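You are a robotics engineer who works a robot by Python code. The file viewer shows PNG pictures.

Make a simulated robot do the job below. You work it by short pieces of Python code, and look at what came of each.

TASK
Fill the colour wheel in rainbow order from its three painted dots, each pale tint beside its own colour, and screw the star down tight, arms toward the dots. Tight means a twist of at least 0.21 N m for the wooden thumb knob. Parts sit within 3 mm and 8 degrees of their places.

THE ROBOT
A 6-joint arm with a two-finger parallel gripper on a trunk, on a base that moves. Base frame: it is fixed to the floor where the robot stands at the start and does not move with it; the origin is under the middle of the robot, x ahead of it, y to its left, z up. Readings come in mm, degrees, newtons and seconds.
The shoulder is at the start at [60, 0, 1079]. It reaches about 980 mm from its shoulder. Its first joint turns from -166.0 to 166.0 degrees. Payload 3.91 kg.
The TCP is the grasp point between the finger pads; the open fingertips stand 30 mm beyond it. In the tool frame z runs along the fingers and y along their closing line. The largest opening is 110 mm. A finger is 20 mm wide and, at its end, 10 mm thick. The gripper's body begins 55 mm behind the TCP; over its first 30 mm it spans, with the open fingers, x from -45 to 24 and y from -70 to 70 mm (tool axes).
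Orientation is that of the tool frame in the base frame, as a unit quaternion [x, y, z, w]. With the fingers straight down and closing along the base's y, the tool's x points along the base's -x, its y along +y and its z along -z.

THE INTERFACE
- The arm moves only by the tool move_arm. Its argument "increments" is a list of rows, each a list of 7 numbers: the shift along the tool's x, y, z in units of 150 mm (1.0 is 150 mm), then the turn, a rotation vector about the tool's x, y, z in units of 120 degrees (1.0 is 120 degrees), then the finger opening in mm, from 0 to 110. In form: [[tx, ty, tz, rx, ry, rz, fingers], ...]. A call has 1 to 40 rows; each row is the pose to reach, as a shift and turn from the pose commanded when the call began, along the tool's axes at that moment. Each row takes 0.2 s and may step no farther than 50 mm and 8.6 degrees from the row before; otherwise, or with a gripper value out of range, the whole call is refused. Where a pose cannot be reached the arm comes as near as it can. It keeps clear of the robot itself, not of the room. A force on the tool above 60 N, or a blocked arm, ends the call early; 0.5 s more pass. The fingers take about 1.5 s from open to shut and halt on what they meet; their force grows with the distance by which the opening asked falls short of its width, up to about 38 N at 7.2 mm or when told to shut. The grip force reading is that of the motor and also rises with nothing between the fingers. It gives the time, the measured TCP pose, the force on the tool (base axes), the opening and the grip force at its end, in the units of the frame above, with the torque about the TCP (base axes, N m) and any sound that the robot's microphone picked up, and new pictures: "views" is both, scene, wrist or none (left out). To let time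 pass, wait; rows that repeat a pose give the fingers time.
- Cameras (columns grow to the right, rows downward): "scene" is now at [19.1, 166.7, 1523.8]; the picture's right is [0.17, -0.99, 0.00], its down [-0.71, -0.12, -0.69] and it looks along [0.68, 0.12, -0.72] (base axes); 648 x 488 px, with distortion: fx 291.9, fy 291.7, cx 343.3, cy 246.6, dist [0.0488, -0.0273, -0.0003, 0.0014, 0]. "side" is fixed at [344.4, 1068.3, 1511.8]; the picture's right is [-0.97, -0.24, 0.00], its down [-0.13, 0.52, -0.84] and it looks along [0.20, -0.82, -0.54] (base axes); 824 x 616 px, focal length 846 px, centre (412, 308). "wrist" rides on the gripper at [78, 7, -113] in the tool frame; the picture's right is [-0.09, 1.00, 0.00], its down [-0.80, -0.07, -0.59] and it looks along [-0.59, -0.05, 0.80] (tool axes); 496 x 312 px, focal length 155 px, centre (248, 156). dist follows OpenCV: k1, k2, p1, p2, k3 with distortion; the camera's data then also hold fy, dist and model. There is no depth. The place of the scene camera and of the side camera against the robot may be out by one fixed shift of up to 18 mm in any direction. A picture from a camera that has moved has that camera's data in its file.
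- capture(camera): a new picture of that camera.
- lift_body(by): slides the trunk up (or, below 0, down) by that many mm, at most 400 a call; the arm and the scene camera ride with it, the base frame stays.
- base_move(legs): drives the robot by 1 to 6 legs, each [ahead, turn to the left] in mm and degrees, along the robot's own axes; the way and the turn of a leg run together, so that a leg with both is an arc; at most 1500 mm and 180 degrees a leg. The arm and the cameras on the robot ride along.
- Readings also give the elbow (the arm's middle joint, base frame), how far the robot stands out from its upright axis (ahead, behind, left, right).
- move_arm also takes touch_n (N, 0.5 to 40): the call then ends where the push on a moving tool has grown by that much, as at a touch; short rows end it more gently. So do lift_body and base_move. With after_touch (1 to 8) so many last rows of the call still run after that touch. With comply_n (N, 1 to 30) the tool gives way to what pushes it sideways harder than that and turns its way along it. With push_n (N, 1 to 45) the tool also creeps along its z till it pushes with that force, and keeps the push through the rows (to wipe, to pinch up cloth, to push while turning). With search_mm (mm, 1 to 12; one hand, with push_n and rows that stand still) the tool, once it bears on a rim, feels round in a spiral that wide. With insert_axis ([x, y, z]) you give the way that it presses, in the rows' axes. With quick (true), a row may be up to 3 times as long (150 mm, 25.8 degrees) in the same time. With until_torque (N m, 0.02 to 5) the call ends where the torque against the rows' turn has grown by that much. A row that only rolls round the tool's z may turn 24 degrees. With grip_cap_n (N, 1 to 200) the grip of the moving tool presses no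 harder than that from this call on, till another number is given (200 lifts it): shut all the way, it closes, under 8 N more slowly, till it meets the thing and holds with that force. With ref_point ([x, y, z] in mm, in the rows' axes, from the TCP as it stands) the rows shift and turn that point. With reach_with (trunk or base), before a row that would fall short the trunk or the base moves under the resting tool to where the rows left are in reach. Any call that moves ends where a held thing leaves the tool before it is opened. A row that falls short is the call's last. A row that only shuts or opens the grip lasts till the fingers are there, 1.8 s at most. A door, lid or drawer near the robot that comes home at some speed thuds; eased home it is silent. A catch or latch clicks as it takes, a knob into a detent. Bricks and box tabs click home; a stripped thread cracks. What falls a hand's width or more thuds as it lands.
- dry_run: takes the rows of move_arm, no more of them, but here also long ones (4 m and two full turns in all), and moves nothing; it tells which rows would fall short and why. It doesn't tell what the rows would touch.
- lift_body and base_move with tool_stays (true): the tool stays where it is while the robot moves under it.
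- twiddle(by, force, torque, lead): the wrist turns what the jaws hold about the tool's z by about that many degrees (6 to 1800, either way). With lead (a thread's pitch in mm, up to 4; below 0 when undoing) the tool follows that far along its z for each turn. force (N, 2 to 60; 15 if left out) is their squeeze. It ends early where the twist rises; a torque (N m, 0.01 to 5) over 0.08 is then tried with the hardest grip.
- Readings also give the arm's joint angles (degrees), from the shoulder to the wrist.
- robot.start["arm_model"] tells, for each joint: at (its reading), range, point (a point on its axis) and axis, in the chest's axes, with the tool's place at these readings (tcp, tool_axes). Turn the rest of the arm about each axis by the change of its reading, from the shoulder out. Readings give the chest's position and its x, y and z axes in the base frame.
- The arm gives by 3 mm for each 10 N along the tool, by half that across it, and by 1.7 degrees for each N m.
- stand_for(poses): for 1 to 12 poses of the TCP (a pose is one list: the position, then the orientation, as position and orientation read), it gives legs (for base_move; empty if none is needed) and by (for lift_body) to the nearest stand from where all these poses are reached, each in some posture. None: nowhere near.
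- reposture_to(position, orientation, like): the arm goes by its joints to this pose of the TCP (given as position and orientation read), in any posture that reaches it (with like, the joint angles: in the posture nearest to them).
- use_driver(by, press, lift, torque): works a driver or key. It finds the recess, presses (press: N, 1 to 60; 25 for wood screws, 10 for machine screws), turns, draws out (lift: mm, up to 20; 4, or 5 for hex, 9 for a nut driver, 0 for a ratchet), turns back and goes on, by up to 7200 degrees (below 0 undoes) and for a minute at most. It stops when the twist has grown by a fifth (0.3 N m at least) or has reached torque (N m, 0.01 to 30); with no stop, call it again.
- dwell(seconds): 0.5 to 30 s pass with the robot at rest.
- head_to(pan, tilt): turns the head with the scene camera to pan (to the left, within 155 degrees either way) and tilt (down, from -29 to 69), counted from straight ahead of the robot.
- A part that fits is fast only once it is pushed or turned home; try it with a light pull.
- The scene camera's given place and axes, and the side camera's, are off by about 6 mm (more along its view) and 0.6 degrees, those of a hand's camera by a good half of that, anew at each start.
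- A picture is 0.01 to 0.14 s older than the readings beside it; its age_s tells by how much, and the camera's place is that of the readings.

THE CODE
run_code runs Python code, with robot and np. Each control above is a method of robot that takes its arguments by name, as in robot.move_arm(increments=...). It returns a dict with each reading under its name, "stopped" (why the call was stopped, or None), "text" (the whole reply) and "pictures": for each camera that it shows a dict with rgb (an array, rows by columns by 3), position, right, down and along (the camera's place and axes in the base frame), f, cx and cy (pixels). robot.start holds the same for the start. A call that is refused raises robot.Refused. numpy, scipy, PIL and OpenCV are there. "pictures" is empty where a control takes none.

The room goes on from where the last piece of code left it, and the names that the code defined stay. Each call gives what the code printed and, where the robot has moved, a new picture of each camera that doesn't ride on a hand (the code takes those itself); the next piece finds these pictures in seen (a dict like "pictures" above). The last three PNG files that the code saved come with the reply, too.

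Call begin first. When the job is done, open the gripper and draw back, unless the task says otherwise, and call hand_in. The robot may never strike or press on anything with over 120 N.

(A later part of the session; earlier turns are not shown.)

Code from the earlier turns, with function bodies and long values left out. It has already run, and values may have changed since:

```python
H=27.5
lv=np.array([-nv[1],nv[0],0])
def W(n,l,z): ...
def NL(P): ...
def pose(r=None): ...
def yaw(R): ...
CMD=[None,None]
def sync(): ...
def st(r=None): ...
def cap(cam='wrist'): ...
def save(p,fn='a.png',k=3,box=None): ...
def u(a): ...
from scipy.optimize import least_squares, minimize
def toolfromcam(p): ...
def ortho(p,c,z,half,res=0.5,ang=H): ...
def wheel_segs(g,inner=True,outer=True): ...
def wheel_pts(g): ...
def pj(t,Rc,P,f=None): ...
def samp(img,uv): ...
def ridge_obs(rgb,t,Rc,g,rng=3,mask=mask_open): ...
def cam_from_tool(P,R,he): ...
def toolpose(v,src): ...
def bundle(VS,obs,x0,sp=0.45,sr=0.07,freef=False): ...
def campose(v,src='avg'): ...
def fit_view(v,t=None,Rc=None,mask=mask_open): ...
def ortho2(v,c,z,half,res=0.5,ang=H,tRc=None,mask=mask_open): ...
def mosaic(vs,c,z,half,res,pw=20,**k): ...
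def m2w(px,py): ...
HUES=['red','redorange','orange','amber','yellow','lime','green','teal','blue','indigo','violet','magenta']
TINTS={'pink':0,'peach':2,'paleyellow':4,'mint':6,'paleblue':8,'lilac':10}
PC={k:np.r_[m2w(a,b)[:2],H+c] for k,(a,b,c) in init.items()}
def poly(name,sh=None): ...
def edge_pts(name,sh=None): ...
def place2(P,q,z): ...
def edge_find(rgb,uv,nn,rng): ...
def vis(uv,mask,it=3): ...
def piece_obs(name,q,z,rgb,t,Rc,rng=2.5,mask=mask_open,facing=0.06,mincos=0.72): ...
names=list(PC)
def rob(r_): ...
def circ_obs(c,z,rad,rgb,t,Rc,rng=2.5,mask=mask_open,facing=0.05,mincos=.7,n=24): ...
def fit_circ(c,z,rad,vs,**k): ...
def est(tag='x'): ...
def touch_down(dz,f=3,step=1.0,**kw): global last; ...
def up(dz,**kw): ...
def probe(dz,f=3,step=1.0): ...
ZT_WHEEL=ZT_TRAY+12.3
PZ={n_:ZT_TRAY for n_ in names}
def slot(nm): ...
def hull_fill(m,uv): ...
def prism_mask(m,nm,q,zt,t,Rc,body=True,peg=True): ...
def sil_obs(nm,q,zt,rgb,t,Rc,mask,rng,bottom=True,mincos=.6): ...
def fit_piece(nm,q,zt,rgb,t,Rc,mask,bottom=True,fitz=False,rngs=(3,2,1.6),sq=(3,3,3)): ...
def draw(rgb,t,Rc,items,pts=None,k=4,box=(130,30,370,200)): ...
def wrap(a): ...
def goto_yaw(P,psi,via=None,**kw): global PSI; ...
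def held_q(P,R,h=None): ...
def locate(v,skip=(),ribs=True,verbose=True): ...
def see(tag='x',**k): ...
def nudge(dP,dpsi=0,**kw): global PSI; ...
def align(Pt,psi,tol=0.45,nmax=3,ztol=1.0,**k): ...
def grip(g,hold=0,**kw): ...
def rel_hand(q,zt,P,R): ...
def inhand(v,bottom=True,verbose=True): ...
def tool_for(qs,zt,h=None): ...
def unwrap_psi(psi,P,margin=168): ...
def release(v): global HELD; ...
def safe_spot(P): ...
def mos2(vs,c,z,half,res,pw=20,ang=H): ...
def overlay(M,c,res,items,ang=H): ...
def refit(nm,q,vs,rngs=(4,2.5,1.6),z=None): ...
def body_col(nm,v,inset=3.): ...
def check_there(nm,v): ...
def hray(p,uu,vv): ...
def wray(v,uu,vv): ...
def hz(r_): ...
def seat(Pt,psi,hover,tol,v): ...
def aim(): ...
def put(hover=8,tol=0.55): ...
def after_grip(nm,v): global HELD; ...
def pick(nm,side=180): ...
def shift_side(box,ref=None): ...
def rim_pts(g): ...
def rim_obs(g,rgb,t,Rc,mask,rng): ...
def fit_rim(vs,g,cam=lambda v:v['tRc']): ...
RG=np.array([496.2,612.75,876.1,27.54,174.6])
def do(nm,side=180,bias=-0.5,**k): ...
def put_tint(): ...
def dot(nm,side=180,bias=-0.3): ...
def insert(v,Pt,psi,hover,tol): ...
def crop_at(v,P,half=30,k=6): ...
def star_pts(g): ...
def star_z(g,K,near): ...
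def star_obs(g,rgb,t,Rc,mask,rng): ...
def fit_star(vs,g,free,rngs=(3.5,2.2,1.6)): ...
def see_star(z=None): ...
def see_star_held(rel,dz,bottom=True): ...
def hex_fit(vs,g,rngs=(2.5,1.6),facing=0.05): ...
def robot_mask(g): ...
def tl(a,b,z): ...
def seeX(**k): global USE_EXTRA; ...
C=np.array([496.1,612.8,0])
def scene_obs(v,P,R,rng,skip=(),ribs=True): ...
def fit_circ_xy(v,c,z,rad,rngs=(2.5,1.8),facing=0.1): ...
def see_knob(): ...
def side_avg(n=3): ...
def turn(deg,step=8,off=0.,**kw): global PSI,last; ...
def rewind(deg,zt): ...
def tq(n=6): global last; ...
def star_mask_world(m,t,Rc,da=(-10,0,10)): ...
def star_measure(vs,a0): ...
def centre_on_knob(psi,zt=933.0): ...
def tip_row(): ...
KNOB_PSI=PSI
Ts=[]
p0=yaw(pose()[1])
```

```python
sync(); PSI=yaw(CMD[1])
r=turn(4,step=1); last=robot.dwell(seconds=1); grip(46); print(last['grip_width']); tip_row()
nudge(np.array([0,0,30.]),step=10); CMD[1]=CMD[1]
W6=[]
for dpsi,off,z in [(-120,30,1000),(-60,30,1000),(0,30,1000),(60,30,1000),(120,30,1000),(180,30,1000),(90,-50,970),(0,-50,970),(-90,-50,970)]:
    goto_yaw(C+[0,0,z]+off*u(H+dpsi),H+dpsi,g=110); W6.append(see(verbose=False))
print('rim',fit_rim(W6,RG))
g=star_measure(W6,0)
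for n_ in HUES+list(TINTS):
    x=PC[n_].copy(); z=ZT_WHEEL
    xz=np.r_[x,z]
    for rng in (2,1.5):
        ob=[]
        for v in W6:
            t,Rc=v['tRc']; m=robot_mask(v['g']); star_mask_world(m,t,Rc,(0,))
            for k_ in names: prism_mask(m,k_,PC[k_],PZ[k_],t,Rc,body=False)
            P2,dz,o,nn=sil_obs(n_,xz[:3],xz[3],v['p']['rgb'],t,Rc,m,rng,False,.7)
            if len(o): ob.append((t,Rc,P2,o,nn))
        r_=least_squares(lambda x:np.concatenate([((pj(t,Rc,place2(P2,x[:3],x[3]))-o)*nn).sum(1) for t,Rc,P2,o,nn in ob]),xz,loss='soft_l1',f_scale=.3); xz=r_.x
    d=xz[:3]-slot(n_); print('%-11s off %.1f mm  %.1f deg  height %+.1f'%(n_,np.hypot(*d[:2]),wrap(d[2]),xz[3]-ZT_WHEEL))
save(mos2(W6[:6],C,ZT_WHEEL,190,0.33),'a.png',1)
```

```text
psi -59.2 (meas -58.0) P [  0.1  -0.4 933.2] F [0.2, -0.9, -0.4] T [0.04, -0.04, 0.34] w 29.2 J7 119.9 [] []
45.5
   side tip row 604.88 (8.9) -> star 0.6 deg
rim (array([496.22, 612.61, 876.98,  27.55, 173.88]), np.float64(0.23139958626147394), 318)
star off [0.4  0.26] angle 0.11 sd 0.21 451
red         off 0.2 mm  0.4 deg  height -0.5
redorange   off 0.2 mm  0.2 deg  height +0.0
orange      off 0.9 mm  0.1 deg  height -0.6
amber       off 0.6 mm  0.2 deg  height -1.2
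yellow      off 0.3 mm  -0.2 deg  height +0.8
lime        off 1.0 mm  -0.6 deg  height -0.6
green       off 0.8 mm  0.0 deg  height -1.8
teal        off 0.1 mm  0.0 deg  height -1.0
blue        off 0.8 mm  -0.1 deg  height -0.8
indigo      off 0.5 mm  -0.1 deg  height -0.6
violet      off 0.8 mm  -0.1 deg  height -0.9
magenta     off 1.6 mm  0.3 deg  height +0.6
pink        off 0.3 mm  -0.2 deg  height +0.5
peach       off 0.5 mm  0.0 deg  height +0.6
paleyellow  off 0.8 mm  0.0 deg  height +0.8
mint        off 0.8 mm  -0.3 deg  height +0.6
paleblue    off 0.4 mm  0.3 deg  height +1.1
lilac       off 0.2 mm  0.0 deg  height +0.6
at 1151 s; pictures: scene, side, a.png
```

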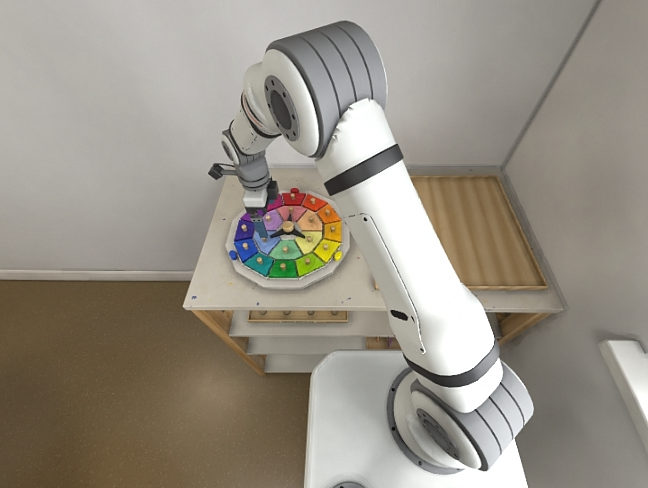

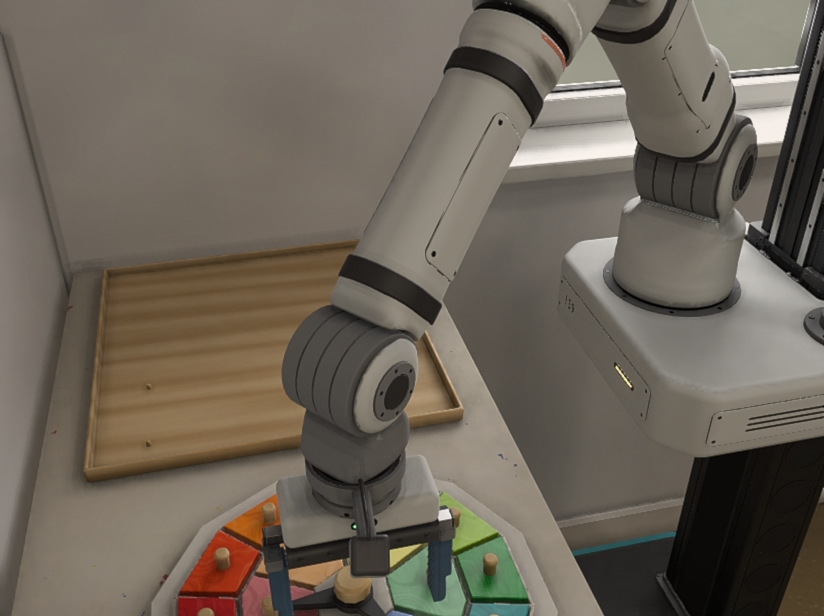

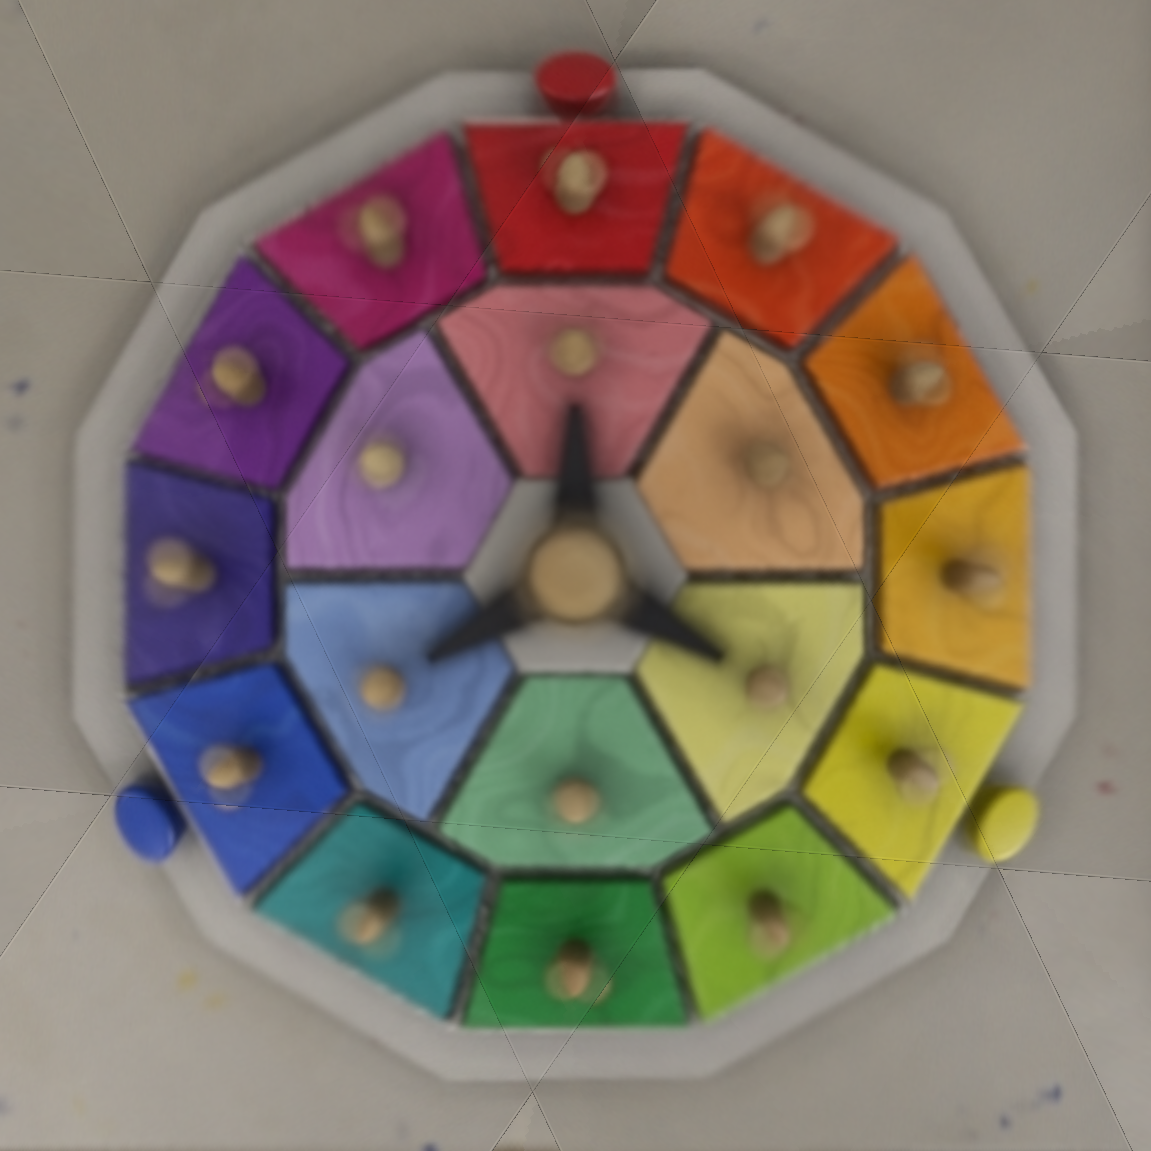

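```python
goto_yaw(C+[0,0,1100],H-45,g=110); goto_yaw(W(620,-150,1180),H,g=110); st()
tip_row(); last=robot.dwell(seconds=8); tip_row()
save(cap('scene'),'a.png',4,(180,150,570,320)); save(cap('side'),'b.png',3,(130,440,580,616))
```

```text
t 1155.7 P [ 619.9  152.6 1178. ] yaw 28.02 z [  0.08   0.14 -57.3 ] err [ 0.69 -0.63 -2.  ] F [-0.1, -0.3, -0.3] T [-0.03, 0.0, -0.02] w 109.8 gf 0.0 J [22.9, 0.8, 0.0, 117.8, 0.1, 61.3, -23.3]
   side tip row 604.95 (8.3) -> star 0.7 deg
   side tip row 605.01 (8.3) -> star 0.7 deg
at 1164 s; pictures: scene, side, a.png, b.png
```

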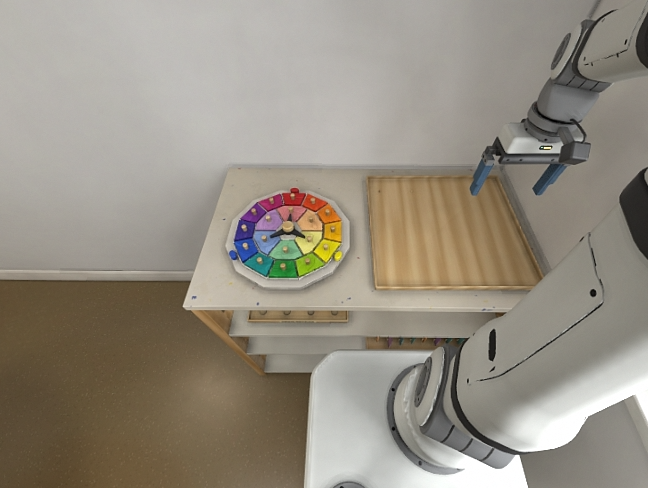

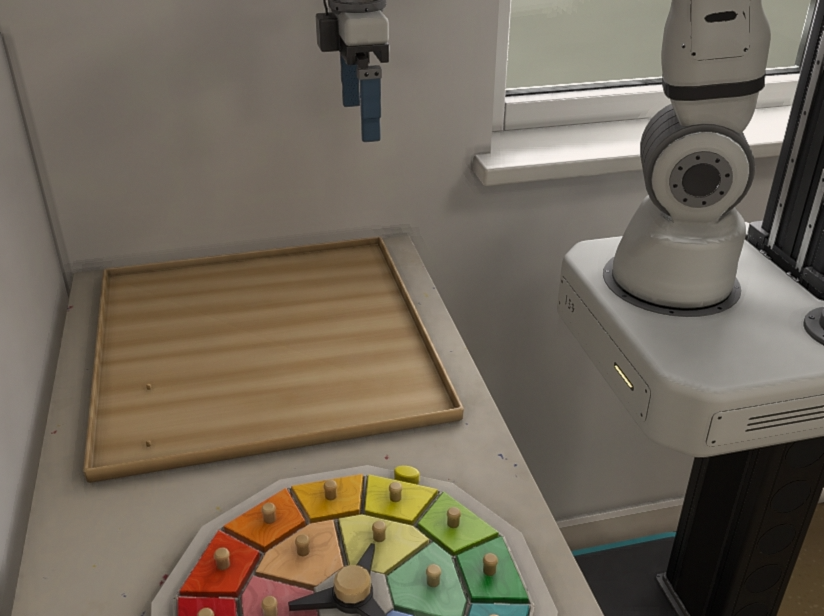

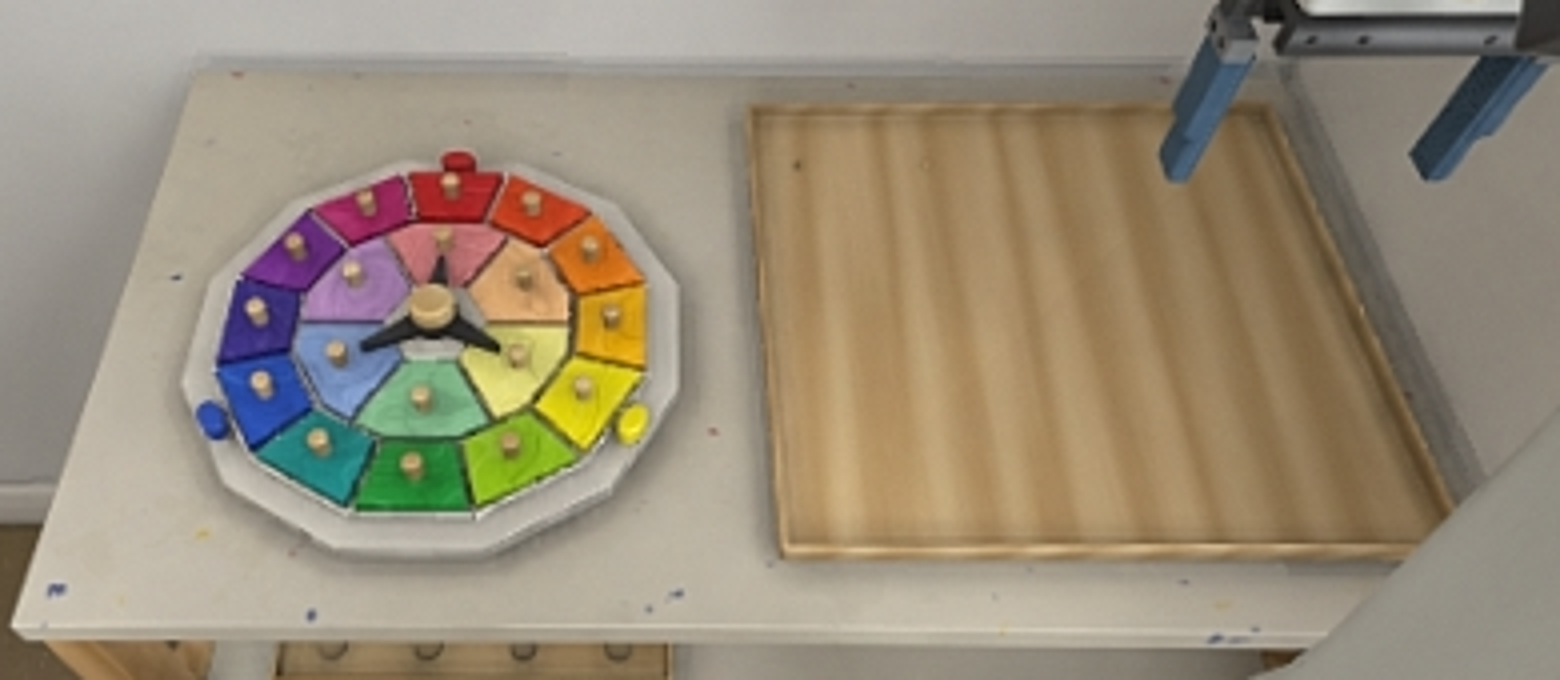

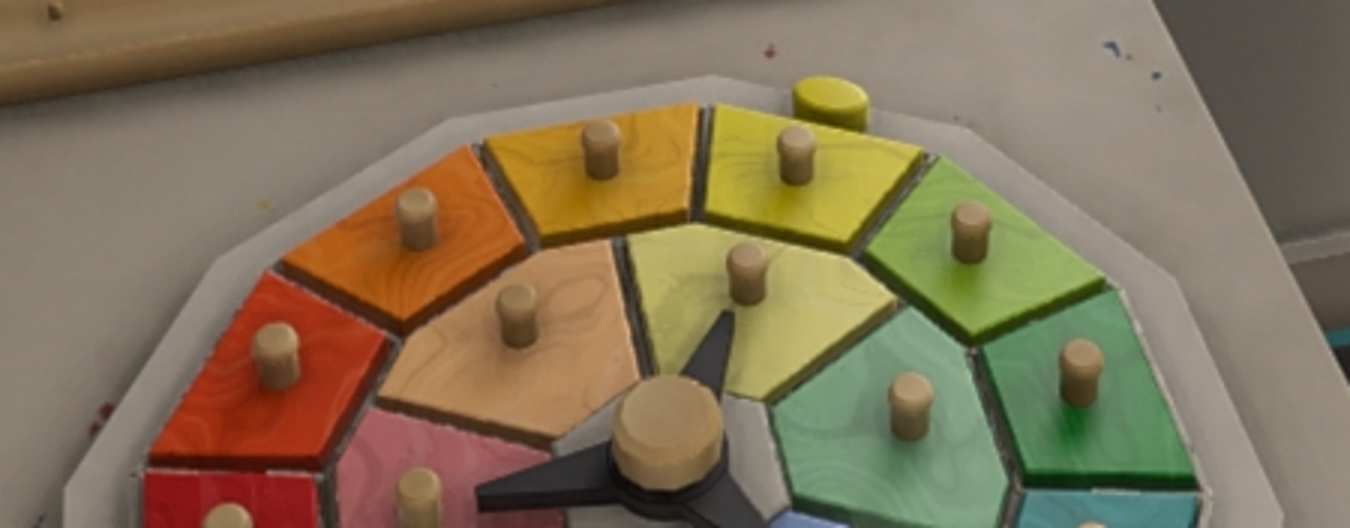

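Request:
hand_in()

```text
Handed in.
```

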